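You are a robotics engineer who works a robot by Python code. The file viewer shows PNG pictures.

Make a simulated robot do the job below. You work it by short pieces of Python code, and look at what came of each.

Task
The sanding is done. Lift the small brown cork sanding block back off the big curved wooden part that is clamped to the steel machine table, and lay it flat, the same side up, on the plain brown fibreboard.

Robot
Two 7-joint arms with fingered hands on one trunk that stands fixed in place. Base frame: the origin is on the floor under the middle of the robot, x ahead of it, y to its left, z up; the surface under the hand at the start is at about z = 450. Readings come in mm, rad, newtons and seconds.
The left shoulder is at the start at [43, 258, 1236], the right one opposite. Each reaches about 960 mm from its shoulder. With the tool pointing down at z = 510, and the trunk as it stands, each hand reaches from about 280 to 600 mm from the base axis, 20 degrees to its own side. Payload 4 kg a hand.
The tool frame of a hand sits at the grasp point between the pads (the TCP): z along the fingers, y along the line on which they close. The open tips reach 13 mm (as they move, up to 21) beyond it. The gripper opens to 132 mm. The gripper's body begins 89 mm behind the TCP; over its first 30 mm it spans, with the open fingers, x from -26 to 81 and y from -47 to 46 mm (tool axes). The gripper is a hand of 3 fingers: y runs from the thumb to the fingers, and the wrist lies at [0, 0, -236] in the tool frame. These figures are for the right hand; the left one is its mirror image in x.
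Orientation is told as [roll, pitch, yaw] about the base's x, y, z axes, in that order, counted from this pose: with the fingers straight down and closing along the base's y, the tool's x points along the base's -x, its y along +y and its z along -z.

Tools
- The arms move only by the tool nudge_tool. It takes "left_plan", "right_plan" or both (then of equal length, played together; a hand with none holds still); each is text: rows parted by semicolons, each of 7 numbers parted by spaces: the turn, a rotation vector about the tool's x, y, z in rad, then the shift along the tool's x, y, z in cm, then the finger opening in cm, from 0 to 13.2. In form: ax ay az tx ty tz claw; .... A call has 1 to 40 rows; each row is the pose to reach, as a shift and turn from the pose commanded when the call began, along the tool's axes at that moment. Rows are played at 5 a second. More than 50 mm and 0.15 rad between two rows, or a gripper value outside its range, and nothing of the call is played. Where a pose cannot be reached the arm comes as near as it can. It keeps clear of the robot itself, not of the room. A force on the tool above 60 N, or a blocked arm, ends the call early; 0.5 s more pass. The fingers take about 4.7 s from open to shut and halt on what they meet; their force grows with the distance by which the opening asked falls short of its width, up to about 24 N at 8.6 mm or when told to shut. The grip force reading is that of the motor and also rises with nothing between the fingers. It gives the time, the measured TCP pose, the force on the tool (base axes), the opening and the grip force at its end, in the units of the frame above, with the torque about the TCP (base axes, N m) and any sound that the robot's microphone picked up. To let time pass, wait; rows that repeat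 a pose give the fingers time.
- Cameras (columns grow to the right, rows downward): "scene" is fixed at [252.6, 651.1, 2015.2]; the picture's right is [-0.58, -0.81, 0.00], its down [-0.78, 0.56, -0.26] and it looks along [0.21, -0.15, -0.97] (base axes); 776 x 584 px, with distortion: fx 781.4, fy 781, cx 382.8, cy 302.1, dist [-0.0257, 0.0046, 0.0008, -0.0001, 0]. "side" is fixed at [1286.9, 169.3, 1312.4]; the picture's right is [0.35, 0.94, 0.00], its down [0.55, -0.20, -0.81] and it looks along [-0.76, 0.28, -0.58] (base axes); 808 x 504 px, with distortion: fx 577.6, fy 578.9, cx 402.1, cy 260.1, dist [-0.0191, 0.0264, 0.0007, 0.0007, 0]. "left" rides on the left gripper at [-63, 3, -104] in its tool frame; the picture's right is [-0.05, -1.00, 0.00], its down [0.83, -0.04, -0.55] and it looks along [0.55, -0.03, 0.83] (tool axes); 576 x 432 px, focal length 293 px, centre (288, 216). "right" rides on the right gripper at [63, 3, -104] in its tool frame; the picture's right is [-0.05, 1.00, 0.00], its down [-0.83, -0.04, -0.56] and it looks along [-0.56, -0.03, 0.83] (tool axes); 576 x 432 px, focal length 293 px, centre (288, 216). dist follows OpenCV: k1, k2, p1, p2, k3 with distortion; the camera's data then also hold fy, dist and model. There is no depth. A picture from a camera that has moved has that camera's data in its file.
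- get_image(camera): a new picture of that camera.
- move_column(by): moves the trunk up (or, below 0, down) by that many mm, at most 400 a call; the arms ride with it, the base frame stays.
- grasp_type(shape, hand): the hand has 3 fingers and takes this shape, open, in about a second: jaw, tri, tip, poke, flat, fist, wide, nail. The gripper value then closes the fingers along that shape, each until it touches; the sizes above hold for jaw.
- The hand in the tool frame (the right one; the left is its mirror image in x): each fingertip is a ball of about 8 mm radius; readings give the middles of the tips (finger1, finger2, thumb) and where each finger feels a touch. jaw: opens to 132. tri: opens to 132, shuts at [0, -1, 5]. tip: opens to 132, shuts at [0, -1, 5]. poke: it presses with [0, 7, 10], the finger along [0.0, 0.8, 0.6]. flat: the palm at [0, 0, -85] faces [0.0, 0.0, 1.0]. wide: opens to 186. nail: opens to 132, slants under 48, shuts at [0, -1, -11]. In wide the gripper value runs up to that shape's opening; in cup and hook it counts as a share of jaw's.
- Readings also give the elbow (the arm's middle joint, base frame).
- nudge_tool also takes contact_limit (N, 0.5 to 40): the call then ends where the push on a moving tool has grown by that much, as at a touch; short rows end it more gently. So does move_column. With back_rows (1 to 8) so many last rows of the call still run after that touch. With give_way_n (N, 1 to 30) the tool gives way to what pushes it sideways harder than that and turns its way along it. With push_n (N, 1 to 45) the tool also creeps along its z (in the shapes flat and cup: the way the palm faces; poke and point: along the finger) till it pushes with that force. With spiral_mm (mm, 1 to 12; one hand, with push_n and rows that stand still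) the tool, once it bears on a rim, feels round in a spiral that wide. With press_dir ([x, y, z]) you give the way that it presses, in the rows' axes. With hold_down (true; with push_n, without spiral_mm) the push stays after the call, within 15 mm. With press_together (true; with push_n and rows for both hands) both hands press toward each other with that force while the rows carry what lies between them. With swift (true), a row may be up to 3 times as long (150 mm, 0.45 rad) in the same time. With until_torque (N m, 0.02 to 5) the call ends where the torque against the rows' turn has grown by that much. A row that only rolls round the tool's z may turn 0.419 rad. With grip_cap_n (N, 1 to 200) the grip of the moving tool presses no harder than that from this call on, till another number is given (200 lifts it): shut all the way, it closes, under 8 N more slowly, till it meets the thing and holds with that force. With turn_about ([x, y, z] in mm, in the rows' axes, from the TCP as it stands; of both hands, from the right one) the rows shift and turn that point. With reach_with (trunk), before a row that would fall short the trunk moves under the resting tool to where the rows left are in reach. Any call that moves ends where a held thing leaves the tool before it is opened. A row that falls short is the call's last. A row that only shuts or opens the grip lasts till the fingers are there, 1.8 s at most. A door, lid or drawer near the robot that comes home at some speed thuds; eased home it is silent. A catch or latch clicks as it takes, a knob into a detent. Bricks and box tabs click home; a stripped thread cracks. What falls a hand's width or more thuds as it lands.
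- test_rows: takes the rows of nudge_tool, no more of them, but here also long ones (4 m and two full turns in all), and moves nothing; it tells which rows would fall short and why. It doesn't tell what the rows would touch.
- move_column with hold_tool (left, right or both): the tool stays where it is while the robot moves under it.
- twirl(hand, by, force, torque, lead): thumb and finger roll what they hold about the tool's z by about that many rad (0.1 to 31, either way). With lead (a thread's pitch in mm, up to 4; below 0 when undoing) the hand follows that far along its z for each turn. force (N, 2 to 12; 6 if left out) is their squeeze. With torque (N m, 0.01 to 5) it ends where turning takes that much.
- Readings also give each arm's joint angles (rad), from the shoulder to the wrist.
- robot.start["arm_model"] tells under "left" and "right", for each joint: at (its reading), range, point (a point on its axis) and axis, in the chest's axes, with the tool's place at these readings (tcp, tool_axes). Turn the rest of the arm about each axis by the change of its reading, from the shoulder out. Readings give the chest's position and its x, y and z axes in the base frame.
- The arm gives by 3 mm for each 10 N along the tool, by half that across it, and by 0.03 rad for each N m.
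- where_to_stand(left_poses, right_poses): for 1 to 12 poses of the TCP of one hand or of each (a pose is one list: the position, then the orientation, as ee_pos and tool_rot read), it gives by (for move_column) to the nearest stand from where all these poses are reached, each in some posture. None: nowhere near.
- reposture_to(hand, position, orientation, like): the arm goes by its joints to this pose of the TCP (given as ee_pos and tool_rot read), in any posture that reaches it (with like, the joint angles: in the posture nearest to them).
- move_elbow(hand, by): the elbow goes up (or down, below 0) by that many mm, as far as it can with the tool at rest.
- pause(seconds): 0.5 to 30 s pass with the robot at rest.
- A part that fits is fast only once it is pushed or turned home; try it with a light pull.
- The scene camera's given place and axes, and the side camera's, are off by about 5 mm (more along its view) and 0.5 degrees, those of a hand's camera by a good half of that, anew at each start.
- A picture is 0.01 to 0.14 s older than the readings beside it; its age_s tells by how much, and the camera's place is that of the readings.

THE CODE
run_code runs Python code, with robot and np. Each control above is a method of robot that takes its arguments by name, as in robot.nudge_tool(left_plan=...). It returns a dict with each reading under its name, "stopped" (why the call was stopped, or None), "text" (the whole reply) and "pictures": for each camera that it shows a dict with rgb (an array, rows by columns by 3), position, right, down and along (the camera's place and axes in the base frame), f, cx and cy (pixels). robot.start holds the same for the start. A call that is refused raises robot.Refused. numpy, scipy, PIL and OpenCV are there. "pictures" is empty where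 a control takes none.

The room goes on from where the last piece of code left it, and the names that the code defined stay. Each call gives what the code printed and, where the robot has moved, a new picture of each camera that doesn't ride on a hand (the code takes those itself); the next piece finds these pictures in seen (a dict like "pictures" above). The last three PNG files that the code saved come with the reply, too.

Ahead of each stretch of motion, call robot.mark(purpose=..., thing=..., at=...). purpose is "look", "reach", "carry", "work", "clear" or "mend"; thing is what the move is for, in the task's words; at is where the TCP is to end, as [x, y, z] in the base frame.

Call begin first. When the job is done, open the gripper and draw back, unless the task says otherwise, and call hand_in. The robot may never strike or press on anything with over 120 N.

Request:
begin()

```text
The code runs in /workdir/runs/start0.
time_s: 0.0
left_ee_pos: [378.0, 470.8, 893.1]
left_tool_rot: [0.0, 0.001, 0.0]
left_contact_force: [-0.3, -0.5, -0.5]
left_moment: [0.01, 0.01, 0.02]
left_gripper_width: 132.1
left_grasp_force: 0.0
left_shape: jaw
left_fingertips: [[-11.9, 73.7, 4.9], [11.6, 73.9, 5.8], [-0.2, -74.3, 3.6]]
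left_joint angles: [-0.539, 1.309, 0.513, 1.95, -1.82, 1.517, -1.328]
left_elbow: [22.4, 590.8, 1160.7]
right_ee_pos: [636.0, 0.5, 856.6]
right_tool_rot: [-0.001, 0.002, 0.0]
right_contact_force: [-0.6, -0.2, 0.5]
right_moment: [0.01, 0.02, -0.01]
right_gripper_width: 131.8
right_grasp_force: 0.1
right_shape: jaw
right_fingertips: [[12.0, 74.4, 5.5], [-11.7, 74.9, 5.3], [-0.2, -74.3, 3.9]]
right_joint angles: [1.241, 0.12, -1.307, 1.199, 1.098, -1.593, -0.555]
right_elbow: [356.2, -267.8, 1101.1]
trunk travel left (down, up): [-266.0, 196.0]
chest position: [8.0, 2.3, 1238.2]
chest axes: [[0.9947, -0.0002, -0.1029], [0.0, 1.0, -0.0021], [0.1029, 0.0021, 0.9947]]
at 0 s; pictures: scene, side
```

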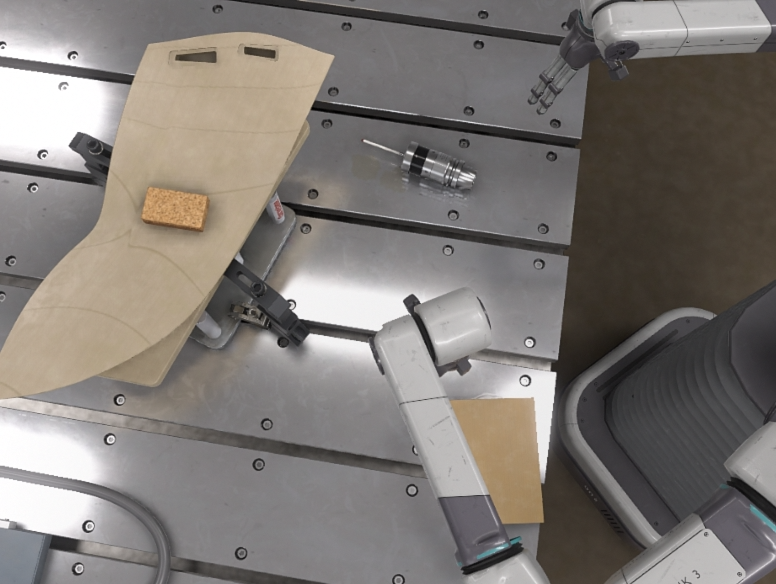

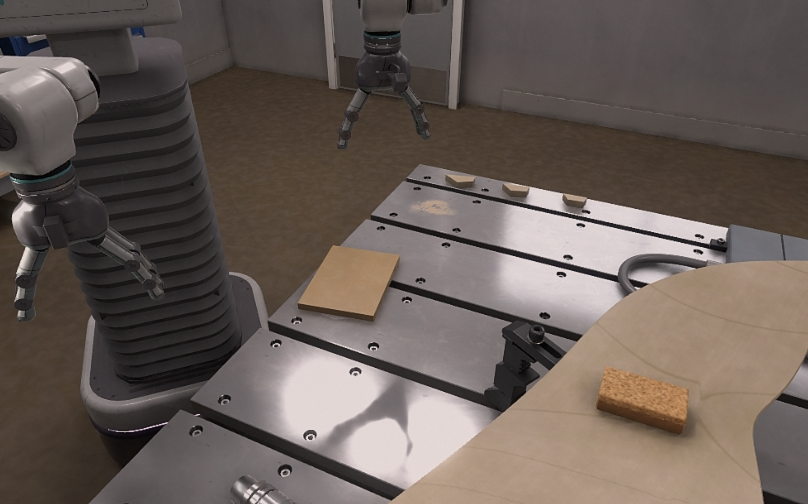

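```python
import cv2
from PIL import Image
print(robot.start.keys())
P={c:robot.get_image(camera=c) for c in ['scene','side','left','right']}
P={c:(v['pictures'][c]) for c,v in P.items()}
for c,v in P.items():
    print(c,{k:(x if k!='rgb' else x.shape) for k,x in v.items()})
def crop(p,x0,y0,x1,y1,s,name):
    im=Image.fromarray(p['rgb'][y0:y1,x0:x1].astype(np.uint8)).resize(((x1-x0)*s,(y1-y0)*s),Image.BICUBIC); im.save(name)
crop(P['scene'],125,170,225,250,10,'a.png')
crop(P['side'],585,355,705,445,8,'b.png')
Image.fromarray(np.hstack([P['left']['rgb'],P['right']['rgb']]).astype(np.uint8)).save('c.png')
print(robot.start['arm_model'])
```

```text
dict_keys(['stopped', 'text', 'time_s', 'left_ee_pos', 'left_tool_rot', 'left_contact_force', 'left_moment', 'left_gripper_width', 'left_grasp_force', 'left_shape', 'left_fingertips', 'left_joint angles', 'left_elbow', 'right_ee_pos', 'right_tool_rot', 'right_contact_force', 'right_moment', 'right_gripper_width', 'right_grasp_force', 'right_shape', 'right_fingertips', 'right_joint angles', 'right_elbow', 'trunk travel left (down, up)', 'chest position', 'chest axes', 'pictures', 'arm_model'])
scene {'position': array([ 252.6,  651.1, 2015.2]), 'right': array([-0.585, -0.811,  0.   ]), 'down': array([-0.7829,  0.5647, -0.261 ]), 'along': array([ 0.2117, -0.1527, -0.9653]), 'f': 781.4, 'cx': 382.8, 'cy': 302.1, 'fy': 781.0, 'dist': array([-0.0257,  0.0046,  0.0008, -0.0001,  0.    ]), 'model': 'radial', 'age_s': 0.092, 'rgb': (584, 776, 3)}
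side {'position': array([1286.9,  169.3, 1312.4]), 'right': array([0.346 , 0.9382, 0.    ]), 'down': array([ 0.5488, -0.2024, -0.8111]), 'along': array([-0.761 ,  0.2807, -0.5849]), 'f': 577.6, 'cx': 402.1, 'cy': 260.1, 'fy': 578.9, 'dist': array([-0.0191,  0.0264,  0.0007,  0.0007,  0.    ]), 'model': 'radial', 'age_s': 0.063, 'rgb': (504, 808, 3)}
left {'position': array([438.9, 473.2, 997.3]), 'right': array([ 0.0519, -0.9986, -0.0013]), 'down': array([-0.8301, -0.044 ,  0.5559]), 'along': array([-0.5552, -0.0278, -0.8313]), 'f': 293.3, 'cx': 288.0, 'cy': 216.0, 'age_s': 0.043, 'rgb': (432, 576, 3)}
right {'position': array([572.3,   3.7, 960.7]), 'right': array([ 0.0516,  0.9987, -0.0011]), 'down': array([ 0.8315, -0.0423,  0.5539]), 'along': array([ 0.5531, -0.0295, -0.8326]), 'f': 293.3, 'cx': 288.0, 'cy': 216.0, 'age_s': 0.029, 'rgb': (432, 576, 3)}
{'left': {'at': [-0.53966, 1.309, 0.5126, 1.95006, -1.82125, 1.51617, -1.32802], 'range': [[-1.15192, 2.96706], [-0.40143, 2.56563], [-2.56563, 2.56563], [0.03491, 2.51327], [-2.86234, 2.86234], [-2.00713, 2.00713], [-3.00197, 3.00197]], 'point': [[35.8, 182.0, 1.0], [35.8, 255.6, 1.1], [22.3, 354.0, -21.3], [22.1, 587.8, -74.9], [145.3, 589.0, -76.3], [375.4, 465.1, -66.5], [381.1, 465.4, -121.2]], 'axis': [[0.0002, -1.0, -0.0021], [0.8595, 0.0013, -0.5111], [0.1325, -0.9664, 0.2204], [-0.0085, -0.2235, -0.9747], [-0.9698, 0.2395, -0.0464], [0.2383, 0.9707, 0.0295], [-0.105, -0.0045, 0.9945]], 'slides': [False, False, False, False, False, False, False], 'tcp': [400.2, 466.2, -301.5], 'tool_axes': [[-0.9945, -0.0003, -0.105], [-0.0008, 1.0, 0.0044], [0.105, 0.0045, -0.9945]]}, 'right': {'at': [1.2411, 0.12043, -1.30778, 1.19922, 1.09834, -1.59436, -0.55536], 'range': [[-1.15192, 2.96706], [-0.40143, 2.56563], [-2.56563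, 2.56563], [0.03491, 2.51327], [-2.86234, 2.86234], [-2.00713, 2.00713], [-3.00197, 3.00197]], 'point': [[35.9, -187.3, 0.2], [35.9, -260.8, 0.1], [131.7, -272.9, -32.4], [361.4, -271.1, -101.5], [448.9, -184.3, -103.6], [636.0, -3.6, -77.3], [641.8, -3.4, -132.0]], 'axis': [[0.0002, -1.0, -0.0021], [-0.3206, 0.0019, -0.9472], [0.9404, -0.1193, -0.3185], [0.28, -0.2601, 0.9241], [0.5213, 0.8495, 0.0811], [0.8452, -0.5271, 0.0881], [0.1053, 0.0027, -0.9944]], 'slides': [False, False, False, False, False, False, False], 'tcp': [660.9, -2.9, -312.3], 'tool_axes': [[-0.9944, -0.0001, -0.1053], [-0.0004, 1.0, 0.0027], [0.1053, 0.0027, -0.9944]]}}
at 0 s; pictures: a.png, b.png, c.png
```

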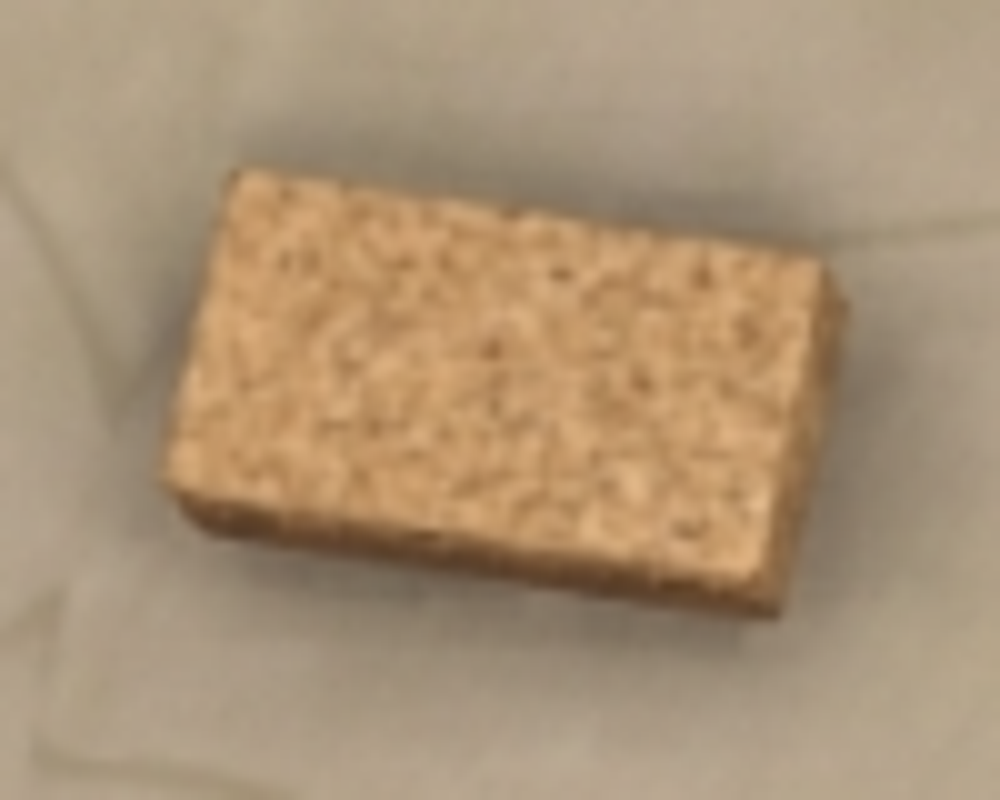

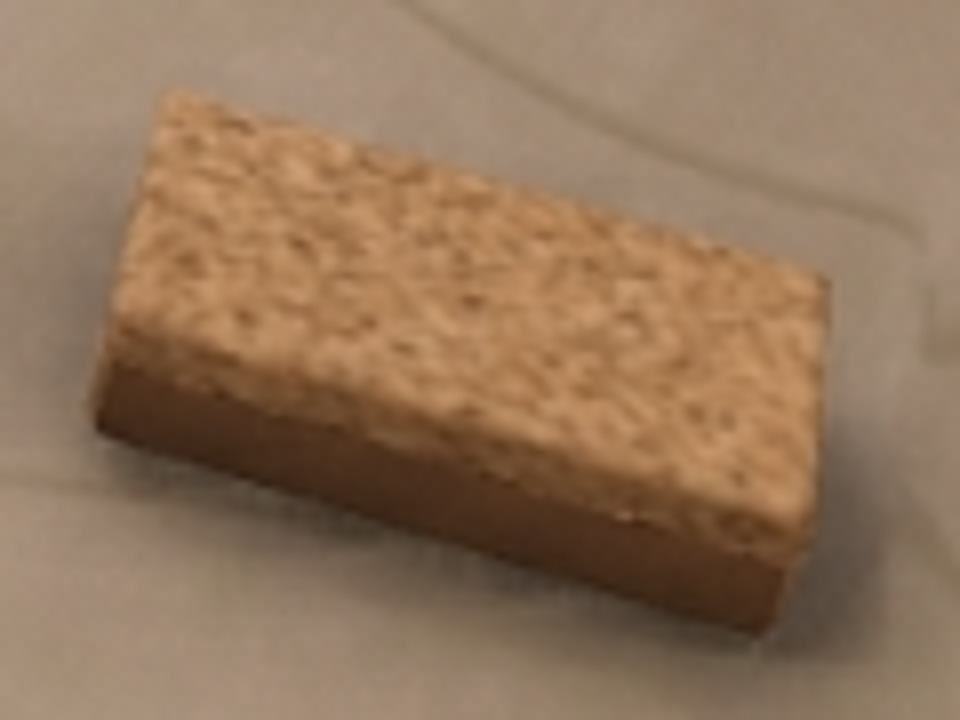

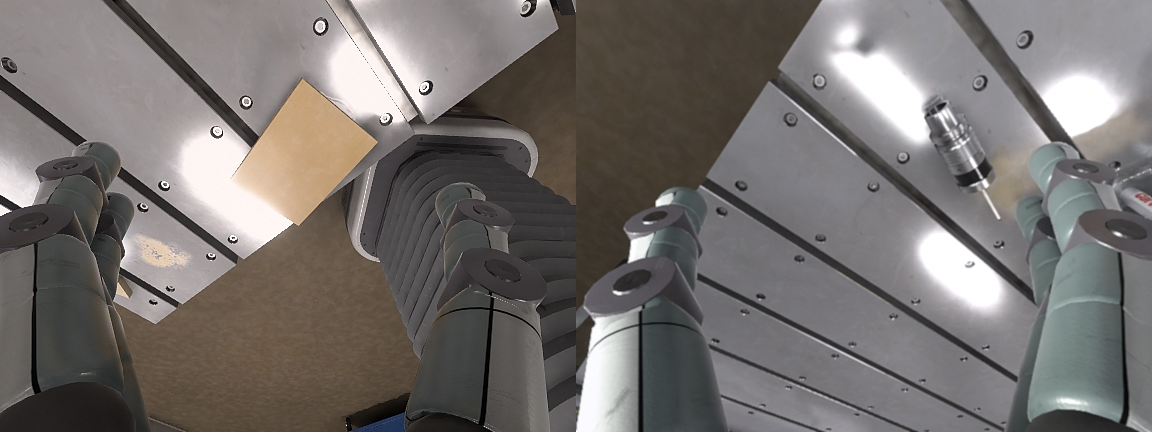

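```python
from scipy.spatial.transform import Rotation as R
def KD(p):
    K=np.array([[p['f'],0,p['cx']],[0,p.get('fy',p['f']),p['cy']],[0,0,1.]]); D=np.array(p.get('dist',np.zeros(5)),float); return K,D
def ray(p,uv):
    K,D=KD(p); x,y=cv2.undistortPoints(np.array([[uv]],float),K,D)[0,0]
    d=p['right']*x+p['down']*y+p['along']; return np.array(p['position'],float),d/np.linalg.norm(d)
def proj(p,X):
    K,D=KD(p); M=np.array([p['right'],p['down'],p['along']]); c=(np.atleast_2d(X)-p['position'])@M.T
    return cv2.projectPoints(c.astype(float),np.zeros(3),np.zeros(3),K,D)[0][:,0]
def tri(*rs):
    A=np.zeros((3,3));b=np.zeros(3)
    for o,d in rs:
        M=np.eye(3)-np.outer(d,d);A+=M;b+=M@o
    X=np.linalg.solve(A,b); return X,[round(float(np.linalg.norm(np.cross(X-o,d))),1) for o,d in rs]
def onz(p,uv,z):
    o,d=ray(p,uv); return o+d*(z-o[2])/d[2]
np.set_printoptions(precision=3,suppress=True)
sc=lambda u,v:(125+u/10-.5,170+v/10-.5); sd=lambda u,v:(585+u/8-.5,355+v/8-.5)
pairs=[((233,168),(812,537)),((828,258),(108,315)),((765,582),(166,86)),((161,484),(833,277))]
T=[]
for a,b in pairs:
    X,e=tri(ray(P['scene'],sc(*a)),ray(P['side'],sd(*b)));T.append(X);print(X,e)
T=np.array(T)
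print([np.linalg.norm(T[i]-T[(i+1)%4]) for i in range(4)])
c=T.mean(0);u,s,vt=np.linalg.svd(T-c);print(c,vt,s)
print('bottom',tri(ray(P['scene'],sc(850,303)),ray(P['side'],sd(92,430))))
crop(P['scene'],435,380,565,540,6,'a.png')
crop(P['side'],285,235,415,335,8,'b.png')
crop(P['left'],215,65,395,240,5,'c.png')
```

```text
[963.942 666.511 717.328] [5.8, 5.8]
[886.141 589.482 716.585] [6.1, 6.1]
[842.714 632.407 712.894] [7.1, 7.1]
[920.844 709.214 715.608] [6.6, 6.6]
[np.float64(109.48579017385853), np.float64(61.17266415540617), np.float64(109.59531732972609), np.float64(60.69497346107374)]
[903.41  649.403 715.604] [[-0.716 -0.698 -0.016]
 [-0.697  0.716 -0.044]
 [-0.042  0.02   0.999]] [109.54   60.919   0.975]
bottom (array([889.016, 589.911, 690.71 ]), [6.4, 6.4])
at 0 s; pictures: a.png, b.png, c.png
```

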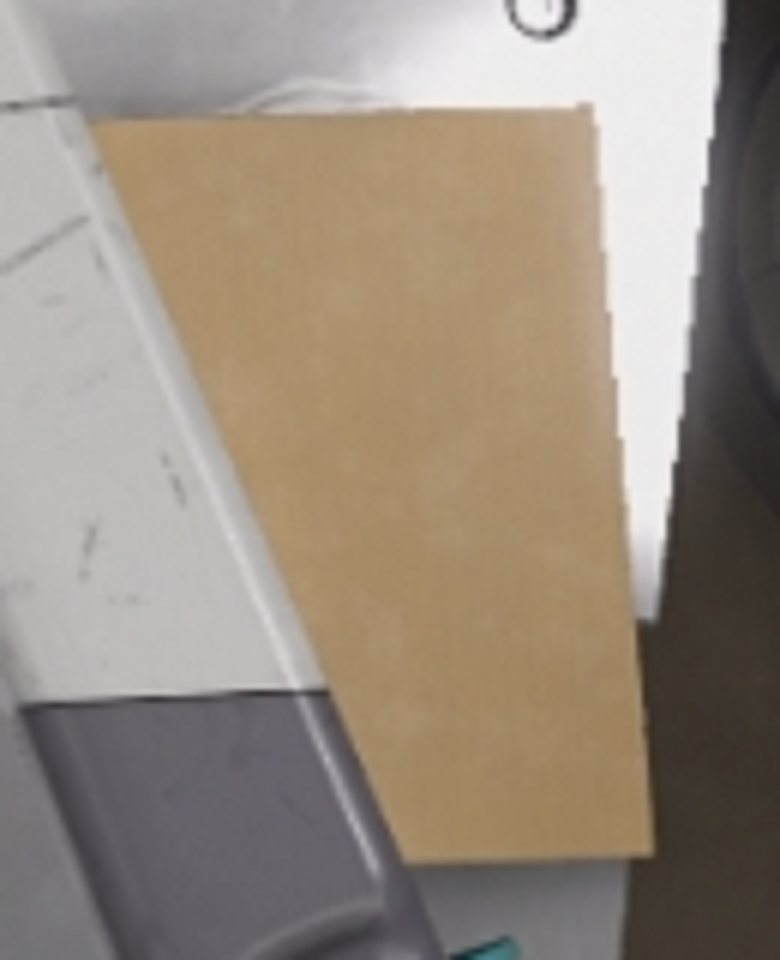

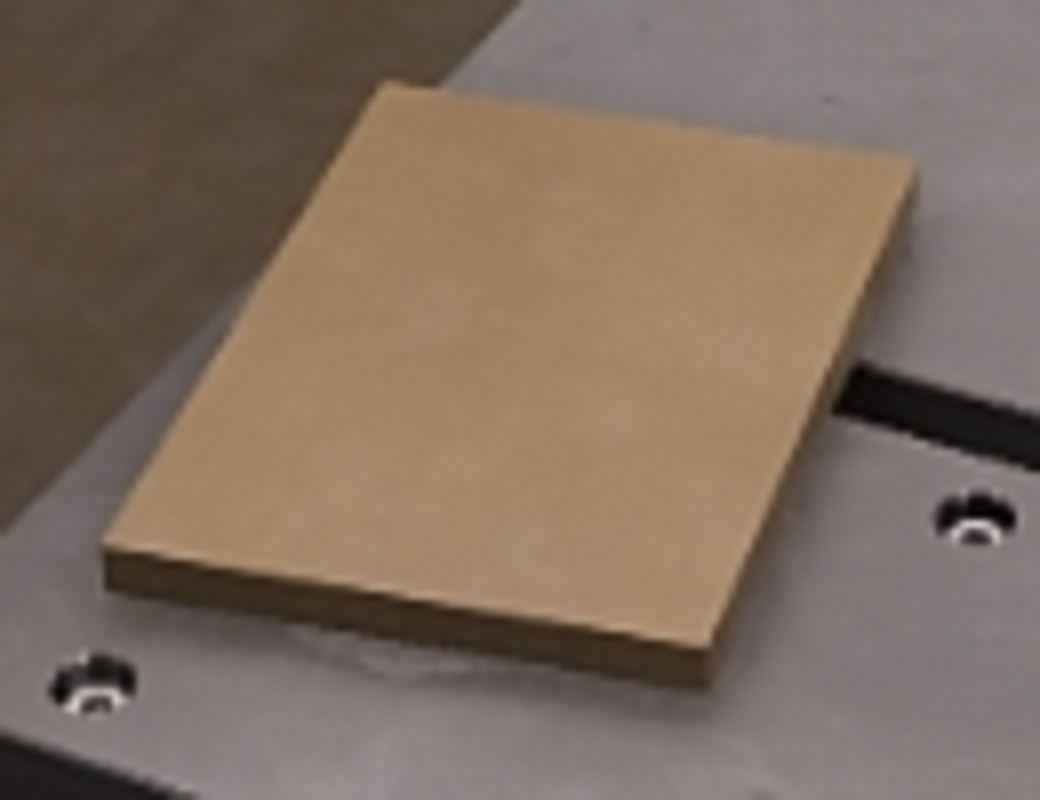

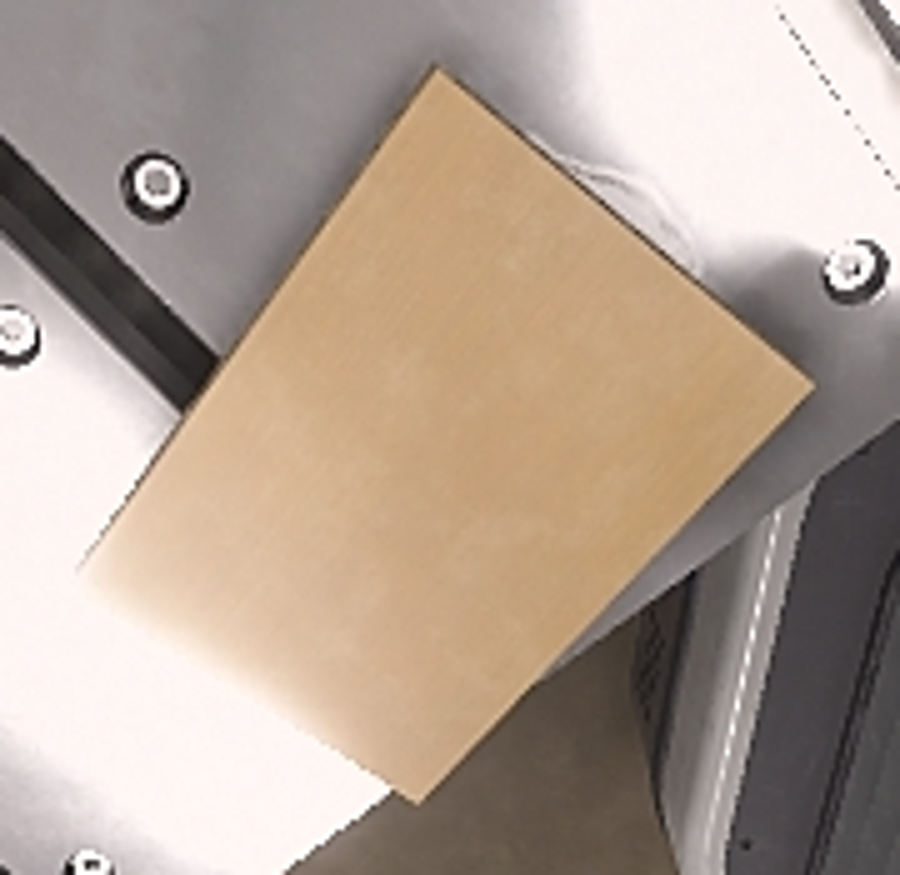

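```python
s1=lambda u,v:ray(P['scene'],(435+u/6-.5,380+v/6-.5)); s2=lambda u,v:ray(P['side'],(285+u/8-.5,235+v/8-.5)); s3=lambda u,v:ray(P['left'],(215+u/5-.5,65+v/5-.5))
B=[]
for rs in [(s1(594,104),s2(103,542),s3(816,384)),(s1(654,856),s2(384,81),s3(419,805)),(s2(918,160),s3(76,575)),(s2(711,648),s3(436,66))]:
    X,e=tri(*rs);B.append(X);print(X,e)
    if len(rs)==3: print('   ',tri(rs[0],rs[1]),tri(rs[0],rs[2]),tri(rs[1],rs[2]))
B=np.array(B);print(B.mean(0),[np.linalg.norm(B[i]-B[(i+1)%4]) for i in range(4)])
for yaw in [0.77,0.77-np.pi]:
  for z in [700,780]:
    try: print(yaw,z,robot.where_to_stand(left_poses=[[903,649,z,0,0,yaw]])['text'])
    except Exception as e: print(e)
print(robot.where_to_stand(left_poses=[[*B.mean(0)[:2],480,0,0,0.77]])['text'])
```

```text
[259.563 290.229 469.154] [12.2, 4.5, 7.8]
    (array([260.73 , 286.718, 473.096]), [8.1, 8.1]) (array([256.074, 282.515, 449.893]), [9.4, 9.4]) (array([259.222, 296.152, 466.796]), [1.6, 1.6])
[ 61.641 424.194 470.306] [11.7, 4.5, 7.4]
    (array([ 62.209, 420.468, 471.848]), [8.1, 8.1]) (array([ 60.627, 422.097, 470.349]), [9.5, 9.5]) (array([ 58.687, 430.233, 465.422]), [1.1, 1.1])
[168.987 575.032 472.222] [1.0, 1.0]
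[359.695 445.407 465.127] [1.8, 1.8]
[212.471 433.716 469.202] [np.float64(239.00093250252198), np.float64(185.1453463757944), np.float64(230.70016588664893), np.float64(184.7239491169606)]
0.77 700 by: None
0.77 780 by: None
-2.371592653589793 700 by: None
-2.371592653589793 780 by: None
by: 0.0
at 0 s; pictures: scene, side
```

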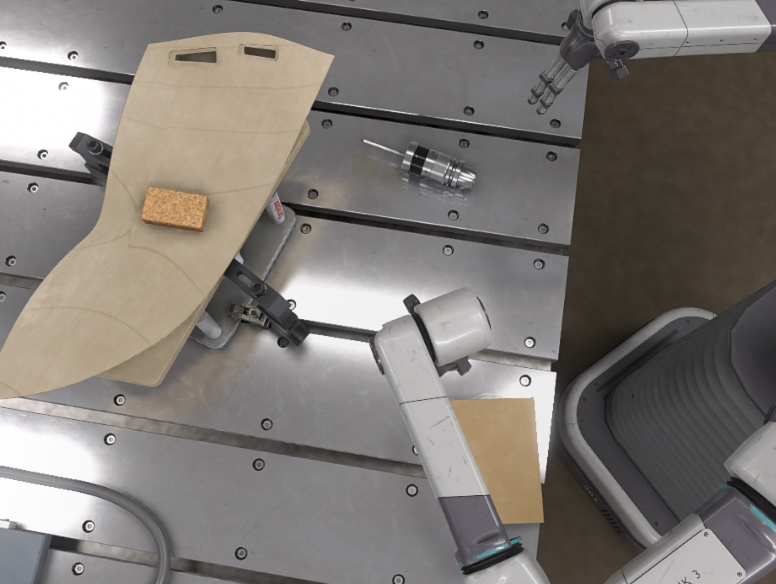

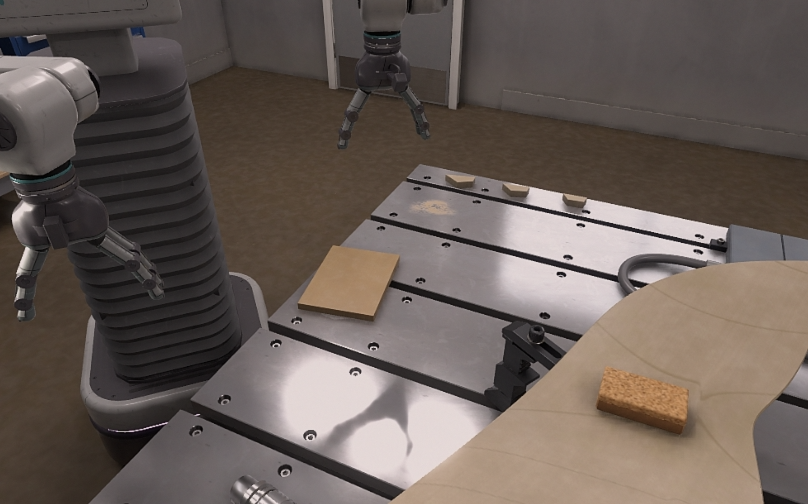

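```python
R0=np.diag([-1.,1,-1])
def Rm(rpy): return R.from_euler('xyz',rpy).as_matrix()@R0
def rpy(M): return R.from_matrix(M@R0).as_euler('xyz')
yawb=np.arctan2(.698,.716)
for flip in [0,1]:
  for t in [10,20,30,35,40,45,50,55,60,70,80]:
    M=Rm([0,-np.radians(t),yawb])
    if flip: M=M@R.from_euler('z',np.pi).as_matrix()
    out=[]
    for off,z in [(0,703),(-20,703),(-35,703),(0,760)]:
        p=np.array([903+off*np.cos(yawb),649+off*np.sin(yawb),z])
        out.append(robot.where_to_stand(left_poses=[[*p,*rpy(M)]])['text'])
    print(flip,t,M[:,2],out)
```

```text
0 10 [ 0.124  0.121 -0.985] ['by: None', 'by: None', 'by: None', 'by: None']
0 20 [ 0.245  0.239 -0.94 ] ['by: None', 'by: None', 'by: None', 'by: None']
0 30 [ 0.358  0.349 -0.866] ['by: None', 'by: None', 'by: None', 'by: None']
0 35 [ 0.411  0.4   -0.819] ['by: None', 'by: None', 'by: None', 'by: None']
0 40 [ 0.46   0.449 -0.766] ['by: None', 'by: None', 'by: None', 'by: None']
0 45 [ 0.506  0.494 -0.707] ['by: None', 'by: None', 'by: -200.0', 'by: None']
0 50 [ 0.549  0.535 -0.643] ['by: None', 'by: -200.0', 'by: -200.0', 'by: None']
0 55 [ 0.587  0.572 -0.574] ['by: None', 'by: -200.0', 'by: -200.0', 'by: -200.0']
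0 60 [ 0.62   0.605 -0.5  ] ['by: None', 'by: -200.0', 'by: -200.0', 'by: -200.0']
0 70 [ 0.673  0.656 -0.342] ['by: -200.0', 'by: -200.0', 'by: -200.0', 'by: -200.0']
0 80 [ 0.705  0.687 -0.174] ['by: None', 'by: -200.0', 'by: -200.0', 'by: -200.0']
1 10 [ 0.124  0.121 -0.985] ['by: None', 'by: None', 'by: None', 'by: None']
1 20 [ 0.245  0.239 -0.94 ] ['by: None', 'by: None', 'by: None', 'by: None']
1 30 [ 0.358  0.349 -0.866] ['by: None', 'by: None', 'by: None', 'by: None']
1 35 [ 0.411  0.4   -0.819] ['by: None', 'by: None', 'by: None', 'by: None']
1 40 [ 0.46   0.449 -0.766] ['by: None', 'by: None', 'by: None', 'by: None']
1 45 [ 0.506  0.494 -0.707] ['by: None', 'by: None', 'by: -200.0', 'by: None']
1 50 [ 0.549  0.535 -0.643] ['by: None', 'by: -200.0', 'by: -200.0', 'by: None']
1 55 [ 0.587  0.572 -0.574] ['by: None', 'by: -200.0', 'by: -200.0', 'by: -200.0']
1 60 [ 0.62   0.605 -0.5  ] ['by: None', 'by: -200.0', 'by: -200.0', 'by: -200.0']
1 70 [ 0.673  0.656 -0.342] ['by: -200.0', 'by: -200.0', 'by: -200.0', 'by: -200.0']
1 80 [ 0.705  0.687 -0.174] ['by: None', 'by: -200.0', 'by: -200.0', 'by: -200.0']
at 0 s; pictures: scene, side
```

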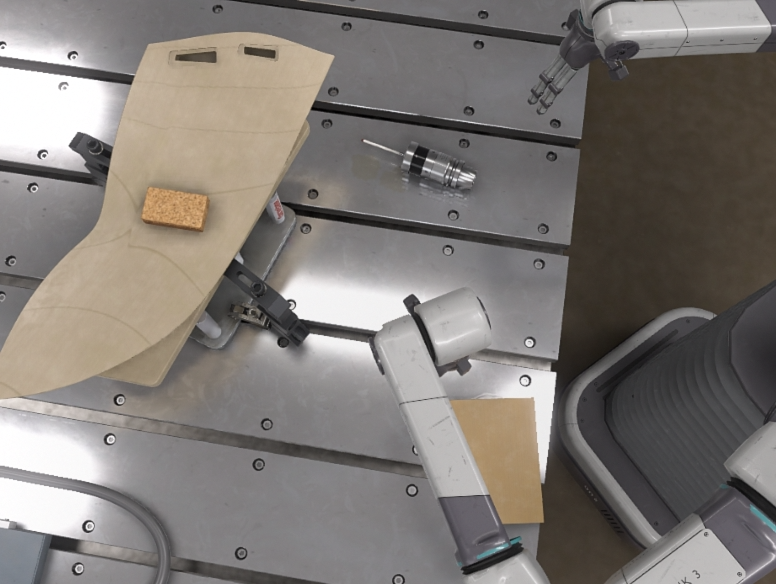

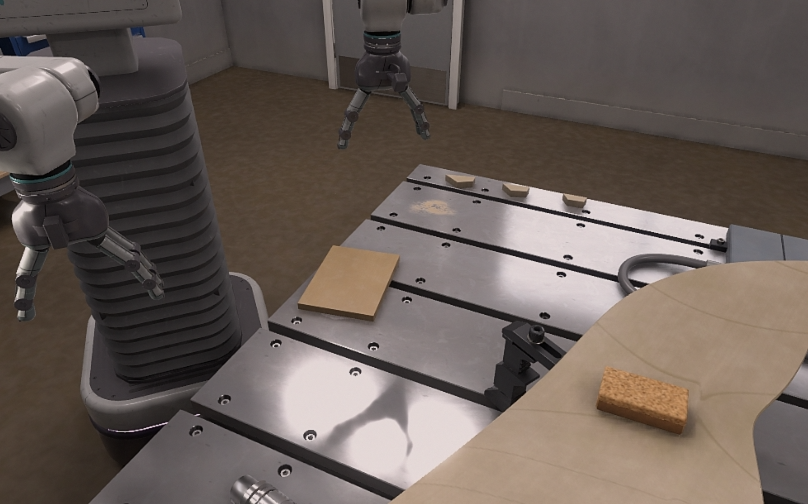

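```python
def wts(p,M):
    r=robot.where_to_stand(left_poses=[[*map(float,p),*map(float,rpy(M))]]); return r['by']
M=Rm([0,-np.radians(55),yawb])
for off in range(-200,20,10):
    p=np.array([903+off*np.cos(yawb),649+off*np.sin(yawb),703]);print(off,wts(p,M),end=' | ')
def rows(p0,M0,poses):
    out=[]
    for p,M,g in poses:
        rv=R.from_matrix(M0.T@M).as_rotvec(); t=M0.T@(np.array(p)-p0)/10
        out.append(' '.join(f'{v:.4f}' for v in [*rv,*t,g]))
    return '; '.join(out)
p0=np.array(robot.start['left_ee_pos']);M0=Rm(robot.start['left_tool_rot'])
print()
for t in [40,45,50,55]:
    M=Rm([0,-np.radians(t),yawb])
    print(t,robot.test_rows(left_plan=rows(p0,M0,[([903,649,703],M,10)]))['text'])
```

```text
-200 -200.0 | -190 -200.0 | -180 -200.0 | -170 -200.0 | -160 -200.0 | -150 -200.0 | -140 -200.0 | -130 -200.0 | -120 -200.0 | -110 -200.0 | -100 -200.0 | -90 -200.0 | -80 -200.0 | -70 -200.0 | -60 -200.0 | -50 -200.0 | -40 -200.0 | -30 -200.0 | -20 -200.0 | -10 -200.0 | 0 None | 10 None | 
40 left hand would fall short: row 1 (row 1: joint 5 at its end (1 is at the shoulder); short by 176.0 mm and 0.314 rad; the last pose is in reach with the trunk moved by -200.0 mm; with reach_with the robot looks for a place from which the rows are in reach)
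left fingertips at the last pose, as now bent (base frame): [[859.0, 710.0, 710.0], [845.0, 697.0, 694.0], [956.0, 596.0, 703.0]]
45 left hand would fall short: row 1 (row 1: joint 5 at its end (1 is at the shoulder); short by 166.0 mm and 0.314 rad; the last pose is in reach with the trunk moved by -200.0 mm; with reach_with the robot looks for a place from which the rows are in reach)
left fingertips at the last pose, as now bent (base frame): [[858.0, 709.0, 711.0], [846.0, 697.0, 694.0], [956.0, 596.0, 703.0]]
50 left hand would fall short: row 1 (row 1: the arm is stretched; short by 157.0 mm and 0.297 rad; the last pose is in reach with the trunk moved by -250.0 mm; with reach_with the robot looks for a place from which the rows are in reach)
left fingertips at the last pose, as now bent (base frame): [[858.0, 709.0, 712.0], [847.0, 698.0, 693.0], [956.0, 596.0, 703.0]]
55 left hand would fall short: row 1 (row 1: joint 5 at its end (1 is at the shoulder); short by 150.0 mm and 0.297 rad; the last pose is in reach with the trunk moved by -250.0 mm; with reach_with the robot looks for a place from which the rows are in reach)
left fingertips at the last pose, as now bent (base frame): [[857.0, 708.0, 713.0], [848.0, 699.0, 693.0], [956.0, 596.0, 704.0]]
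at 0 s; pictures: scene, side
```

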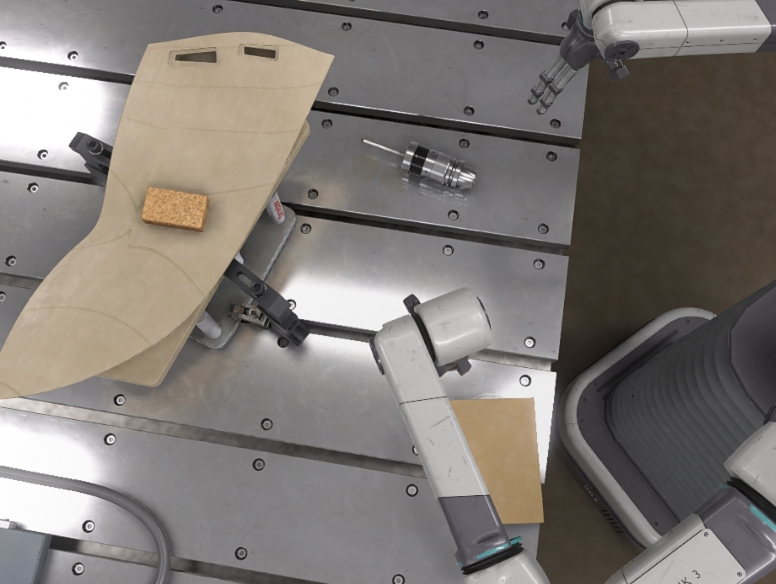

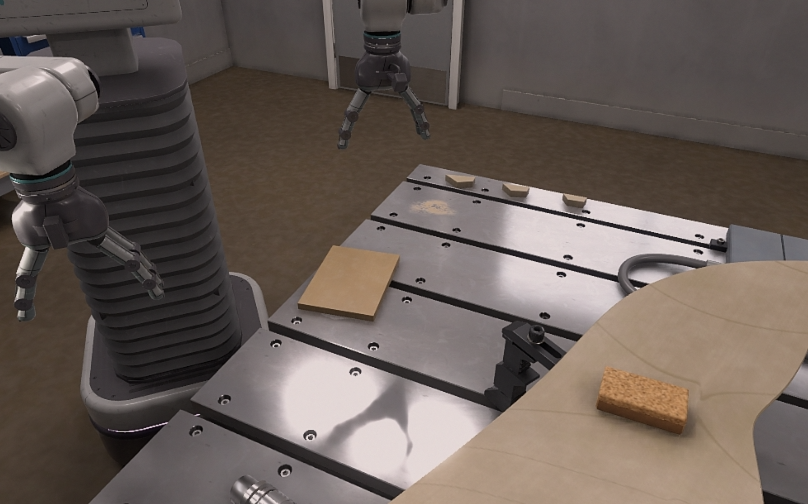

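```python
for flip in [0,1]:
 for t in [0,10,20,25,30,35,40]:
  for off,z in [(0,703),(-15,703),(-15,760)]:
    M=Rm([0,-np.radians(t),yawb])
    if flip: M=M@R.from_euler('z',np.pi).as_matrix()
    p=np.array([903+off*np.cos(yawb),649+off*np.sin(yawb),z])
    print(flip,t,off,z,robot.test_rows(left_plan=rows(p0,M0,[(p,M,10)]))['text'].split('\n')[0][40:230])
```

```text
reaches the last pose from here; with reach_with the robot looks for a place from which the row
0 10 0 703 : the arm is stretched; short by 253.0 mm and 0.349 rad; no clear posture reaches the last pose from here; with reach_with the robot looks for a place from which the rows are in reach)
0 10 -15 703 : joint 5 at its end (1 is at the shoulder); short by 235.0 mm and 0.332 rad; no clear posture reaches the last pose from here; with reach_with the robot looks for a place from which the row
0 10 -15 760 : joint 5 at its end (1 is at the shoulder); short by 218.0 mm and 0.314 rad; no clear posture reaches the last pose from here; with reach_with the robot looks for a place from which the row
0 20 0 703 : joint 4 at its end (1 is at the shoulder); short by 226.0 mm and 0.332 rad; no clear posture reaches the last pose from here; with reach_with the robot looks for a place from which the row
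0 20 -15 703 : the arm is stretched; short by 211.0 mm and 0.314 rad; no clear posture reaches the last pose from here; with reach_with the robot looks for a place from which the rows are in reach)
0 20 -15 760 : the arm is stretched; short by 193.0 mm and 0.297 rad; no clear posture reaches the last pose from here; with reach_with the robot looks for a place from which the rows are in reach)
0 25 0 703 : the arm is stretched; short by 213.0 mm and 0.332 rad; no clear posture reaches the last pose from here; with reach_with the robot looks for a place from which the rows are in reach)
0 25 -15 703 : joint 5 at its end (1 is at the shoulder); short by 198.0 mm and 0.314 rad; the last pose is in reach with the trunk moved by -250.0 mm; with reach_with the robot looks for a place from wh
0 25 -15 760 : joint 5 at its end (1 is at the shoulder); short by 178.0 mm and 0.279 rad; the last pose is in reach with the trunk moved by -250.0 mm; with reach_with the robot looks for a place from wh
0 30 0 703 : joint 5 at its end (1 is at the shoulder); short by 200.0 mm and 0.314 rad; the last pose is in reach with the trunk moved by -250.0 mm; with reach_with the robot looks for a place from wh
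0 30 -15 703 : joint 5 at its end (1 is at the shoulder); short by 185.0 mm and 0.297 rad; the last pose is in reach with the trunk moved by -250.0 mm; with reach_with the robot looks for a place from wh
0 30 -15 760 : joint 5 at its end (1 is at the shoulder); short by 164.0 mm and 0.262 rad; the last pose is in reach with the trunk moved by -250.0 mm; with reach_with the robot looks for a place from wh
0 35 0 703 : joint 5 at its end (1 is at the shoulder); short by 188.0 mm and 0.314 rad; the last pose is in reach with the trunk moved by -250.0 mm; with reach_with the robot looks for a place from wh
0 35 -15 703 : joint 5 at its end (1 is at the shoulder); short by 173.0 mm and 0.297 rad; the last pose is in reach with the trunk moved by -200.0 mm; with reach_with the robot looks for a place from wh
0 35 -15 760 : joint 5 at its end (1 is at the shoulder); short by 152.0 mm and 0.262 rad; the last pose is in reach with the trunk moved by -200.0 mm; with reach_with the robot looks for a place from wh
0 40 0 703 : joint 5 at its end (1 is at the shoulder); short by 176.0 mm and 0.314 rad; the last pose is in reach with the trunk moved by -200.0 mm; with reach_with the robot looks for a place from wh
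0 40 -15 703 : joint 5 at its end (1 is at the shoulder); short by 162.0 mm and 0.297 rad; the last pose is in reach with the trunk moved by -250.0 mm; with reach_with the robot looks for a place from wh
0 40 -15 760 : joint 5 at its end (1 is at the shoulder); short by 141.0 mm and 0.262 rad; the last pose is in reach with the trunk moved by -250.0 mm; with reach_with the robot looks for a place from wh
1 0 0 703 : joint 7 at its end (1 is at the shoulder); short by 303.0 mm and 1.222 rad; no clear posture reaches the last pose from here; with reach_with the robot looks for a place from which the row
1 0 -15 703 : joint 7 at its end (1 is at the shoulder); short by 294.0 mm and 1.222 rad; no clear posture reaches the last pose from here; with reach_with the robot looks for a place from which the row
1 0 -15 760 : joint 7 at its end (1 is at the shoulder); short by 283.0 mm and 1.204 rad; no clear posture reaches the last pose from here; with reach_with the robot looks for a place from which the row
1 10 0 703 : joint 7 at its end (1 is at the shoulder); short by 288.0 mm and 1.152 rad; no clear posture reaches the last pose from here; with reach_with the robot looks for a place from which the row
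1 10 -15 703 : joint 7 at its end (1 is at the shoulder); short by 279.0 mm and 1.152 rad; no clear posture reaches the last pose from here; with reach_with the robot looks for a place from which the row
1 10 -15 760 : joint 7 at its end (1 is at the shoulder); short by 264.0 mm and 1.117 rad; no clear posture reaches the last pose from here; with reach_with the robot looks for a place from which the row
1 20 0 703 : joint 7 at its end (1 is at the shoulder); short by 267.0 mm and 1.1 rad; no clear posture reaches the last pose from here; with reach_with the robot looks for a place from which the rows 
1 20 -15 703 : joint 7 at its end (1 is at the shoulder); short by 258.0 mm and 1.082 rad; no clear posture reaches the last pose from here; with reach_with the robot looks for a place from which the row
1 20 -15 760 : joint 7 at its end (1 is at the shoulder); short by 250.0 mm and 1.065 rad; no clear posture reaches the last pose from here; with reach_with the robot looks for a place from which the row
1 25 0 703 : joint 7 at its end (1 is at the shoulder); short by 256.0 mm and 1.03 rad; no clear posture reaches the last pose from here; with reach_with the robot looks for a place from which the rows
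1 25 -15 703 : joint 7 at its end (1 is at the shoulder); short by 249.0 mm and 1.03 rad; the last pose is in reach with the trunk moved by -250.0 mm; with reach_with the robot looks for a place from whi
1 25 -15 760 : joint 7 at its end (1 is at the shoulder); short by 239.0 mm and 1.012 rad; the last pose is in reach with the trunk moved by -250.0 mm; with reach_with the robot looks for a place from wh
1 30 0 703 : joint 7 at its end (1 is at the shoulder); short by 249.0 mm and 1.012 rad; the last pose is in reach with the trunk moved by -250.0 mm; with reach_with the robot looks for a place from wh
1 30 -15 703 : joint 7 at its end (1 is at the shoulder); short by 236.0 mm and 0.977 rad; the last pose is in reach with the trunk moved by -250.0 mm; with reach_with the robot looks for a place from wh
1 30 -15 760 : joint 7 at its end (1 is at the shoulder); short by 227.0 mm and 0.96 rad; the last pose is in reach with the trunk moved by -250.0 mm; with reach_with the robot looks for a place from whi
1 35 0 703 : joint 7 at its end (1 is at the shoulder); short by 238.0 mm and 0.977 rad; the last pose is in reach with the trunk moved by -250.0 mm; with reach_with the robot looks for a place from wh
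1 35 -15 703 : joint 7 at its end (1 is at the shoulder); short by 223.0 mm and 0.942 rad; the last pose is in reach with the trunk moved by -200.0 mm; with reach_with the robot looks for a place from wh
1 35 -15 760 : joint 7 at its end (1 is at the shoulder); short by 214.0 mm and 0.925 rad; the last pose is in reach with the trunk moved by -200.0 mm; with reach_with the robot looks for a place from wh
1 40 0 703 : joint 7 at its end (1 is at the shoulder); short by 225.0 mm and 0.925 rad; the last pose is in reach with the trunk moved by -200.0 mm; with reach_with the robot looks for a place from wh
1 40 -15 703 : joint 7 at its end (1 is at the shoulder); short by 211.0 mm and 0.89 rad; the last pose is in reach with the trunk moved by -250.0 mm; with reach_with the robot looks for a place from whi
1 40 -15 760 : joint 7 at its end (1 is at the shoulder); short by 195.0 mm and 0.855 rad; the last pose is in reach with the trunk moved by -250.0 mm; with reach_with the robot looks for a place from wh
at 0 s; pictures: scene, side
```

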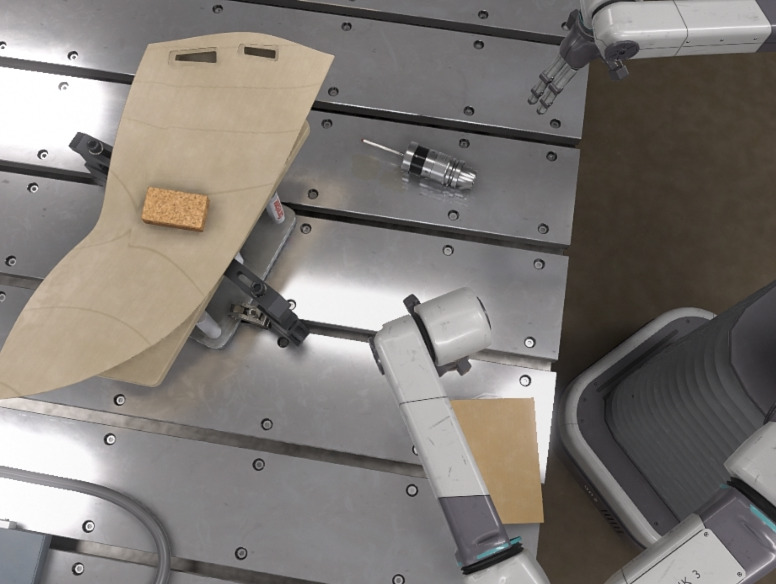

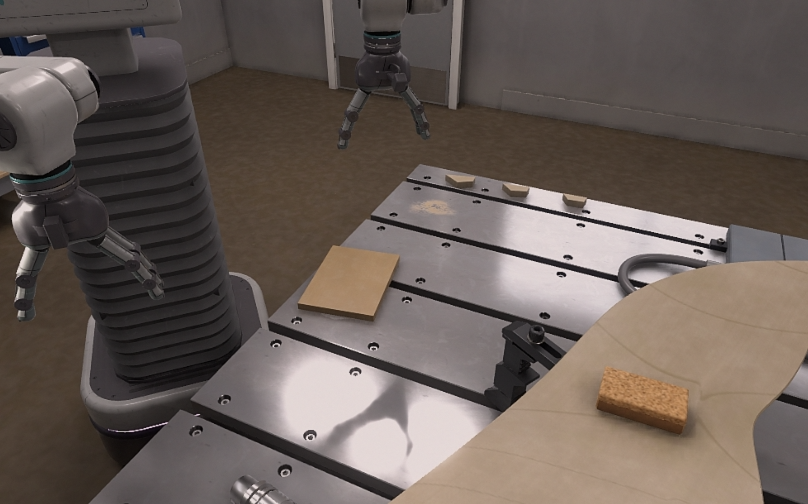

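```python
crop(P['scene'],0,20,360,420,3,'a.png')
crop(P['side'],380,240,808,504,3,'b.png')
se=np.array([(335,55),(305,122),(275,190),(250,235),(225,275),(205,303),(185,324),(150,349),(100,374),(50,391),(0,398)],float)
ss=np.vstack([np.linspace(se[i],se[i+1],30) for i in range(len(se)-1)])
def signed(r1,r2):
    n=np.cross(r1[1],r2[1]);n/=np.linalg.norm(n);return (r2[0]-r1[0])@n
bias=signed(ray(P['scene'],sc(828,258)),ray(P['side'],sd(108,315)));print(bias)
for uv in [(394,502),(450,455),(500,414),(550,371),(590,328),(620,299),(660,275),(720,264),(790,260)]:
    r2=ray(P['side'],uv); i=np.argmin([abs(signed(ray(P['scene'],q),r2)-bias) for q in ss]); print(uv,ss[i],tri(ray(P['scene'],ss[i]),r2))
Mg=Rm([0,-np.radians(30),yawb])
for p in [[600,530,860],[650,545,850],[700,560,840],[720,565,835],[750,575,830]]:
    print(p,robot.test_rows(left_plan=rows(p0,M0,[(p,Mg,10)]))['text'])
```

```text
12.211512496881644
(394, 502) [328.793  68.862] (array([953.447, 276.028, 742.418]), [6.5, 6.5])
(450, 455) [305. 122.] (array([903.306, 365.874, 714.994]), [6.1, 6.1])
(500, 414) [278.103 182.966] (array([846.132, 468.327, 681.374]), [5.6, 5.6])
(550, 371) [243.966 244.655] (array([788.908, 584.875, 665.446]), [6.2, 6.2])
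(590, 328) [209.138 297.207] (array([738.302, 689.687, 675.938]), [6.0, 6.0])
(620, 299) [178.966 328.31 ] (array([714.027, 761.485, 697.068]), [5.7, 5.7])
(660, 275) [137.931 355.034] (array([707.387, 840.806, 721.345]), [6.2, 6.2])
(720, 264) [ 75.862 382.207] (array([726.18 , 947.942, 729.864]), [6.5, 6.5])
(790, 260) [  5.172 397.276] (array([ 768.904, 1052.813,  740.918]), [6.1, 6.1])
[600, 530, 860] every row is in reach
left fingertips at the last pose, as now bent (base frame): [[556.0, 591.0, 864.0], [541.0, 576.0, 852.0], [652.0, 476.0, 859.0]]
[650, 545, 850] every row is in reach
left fingertips at the last pose, as now bent (base frame): [[606.0, 606.0, 854.0], [591.0, 591.0, 842.0], [702.0, 491.0, 849.0]]
[700, 560, 840] every row is in reach
left fingertips at the last pose, as now bent (base frame): [[656.0, 621.0, 844.0], [641.0, 606.0, 832.0], [752.0, 506.0, 839.0]]
[720, 565, 835] every row is in reach
left fingertips at the last pose, as now bent (base frame): [[676.0, 626.0, 839.0], [661.0, 611.0, 827.0], [772.0, 511.0, 834.0]]
[750, 575, 830] every row is in reach
left fingertips at the last pose, as now bent (base frame): [[706.0, 636.0, 834.0], [691.0, 621.0, 822.0], [802.0, 521.0, 829.0]]
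at 0 s; pictures: scene, side, a.png, b.png
```

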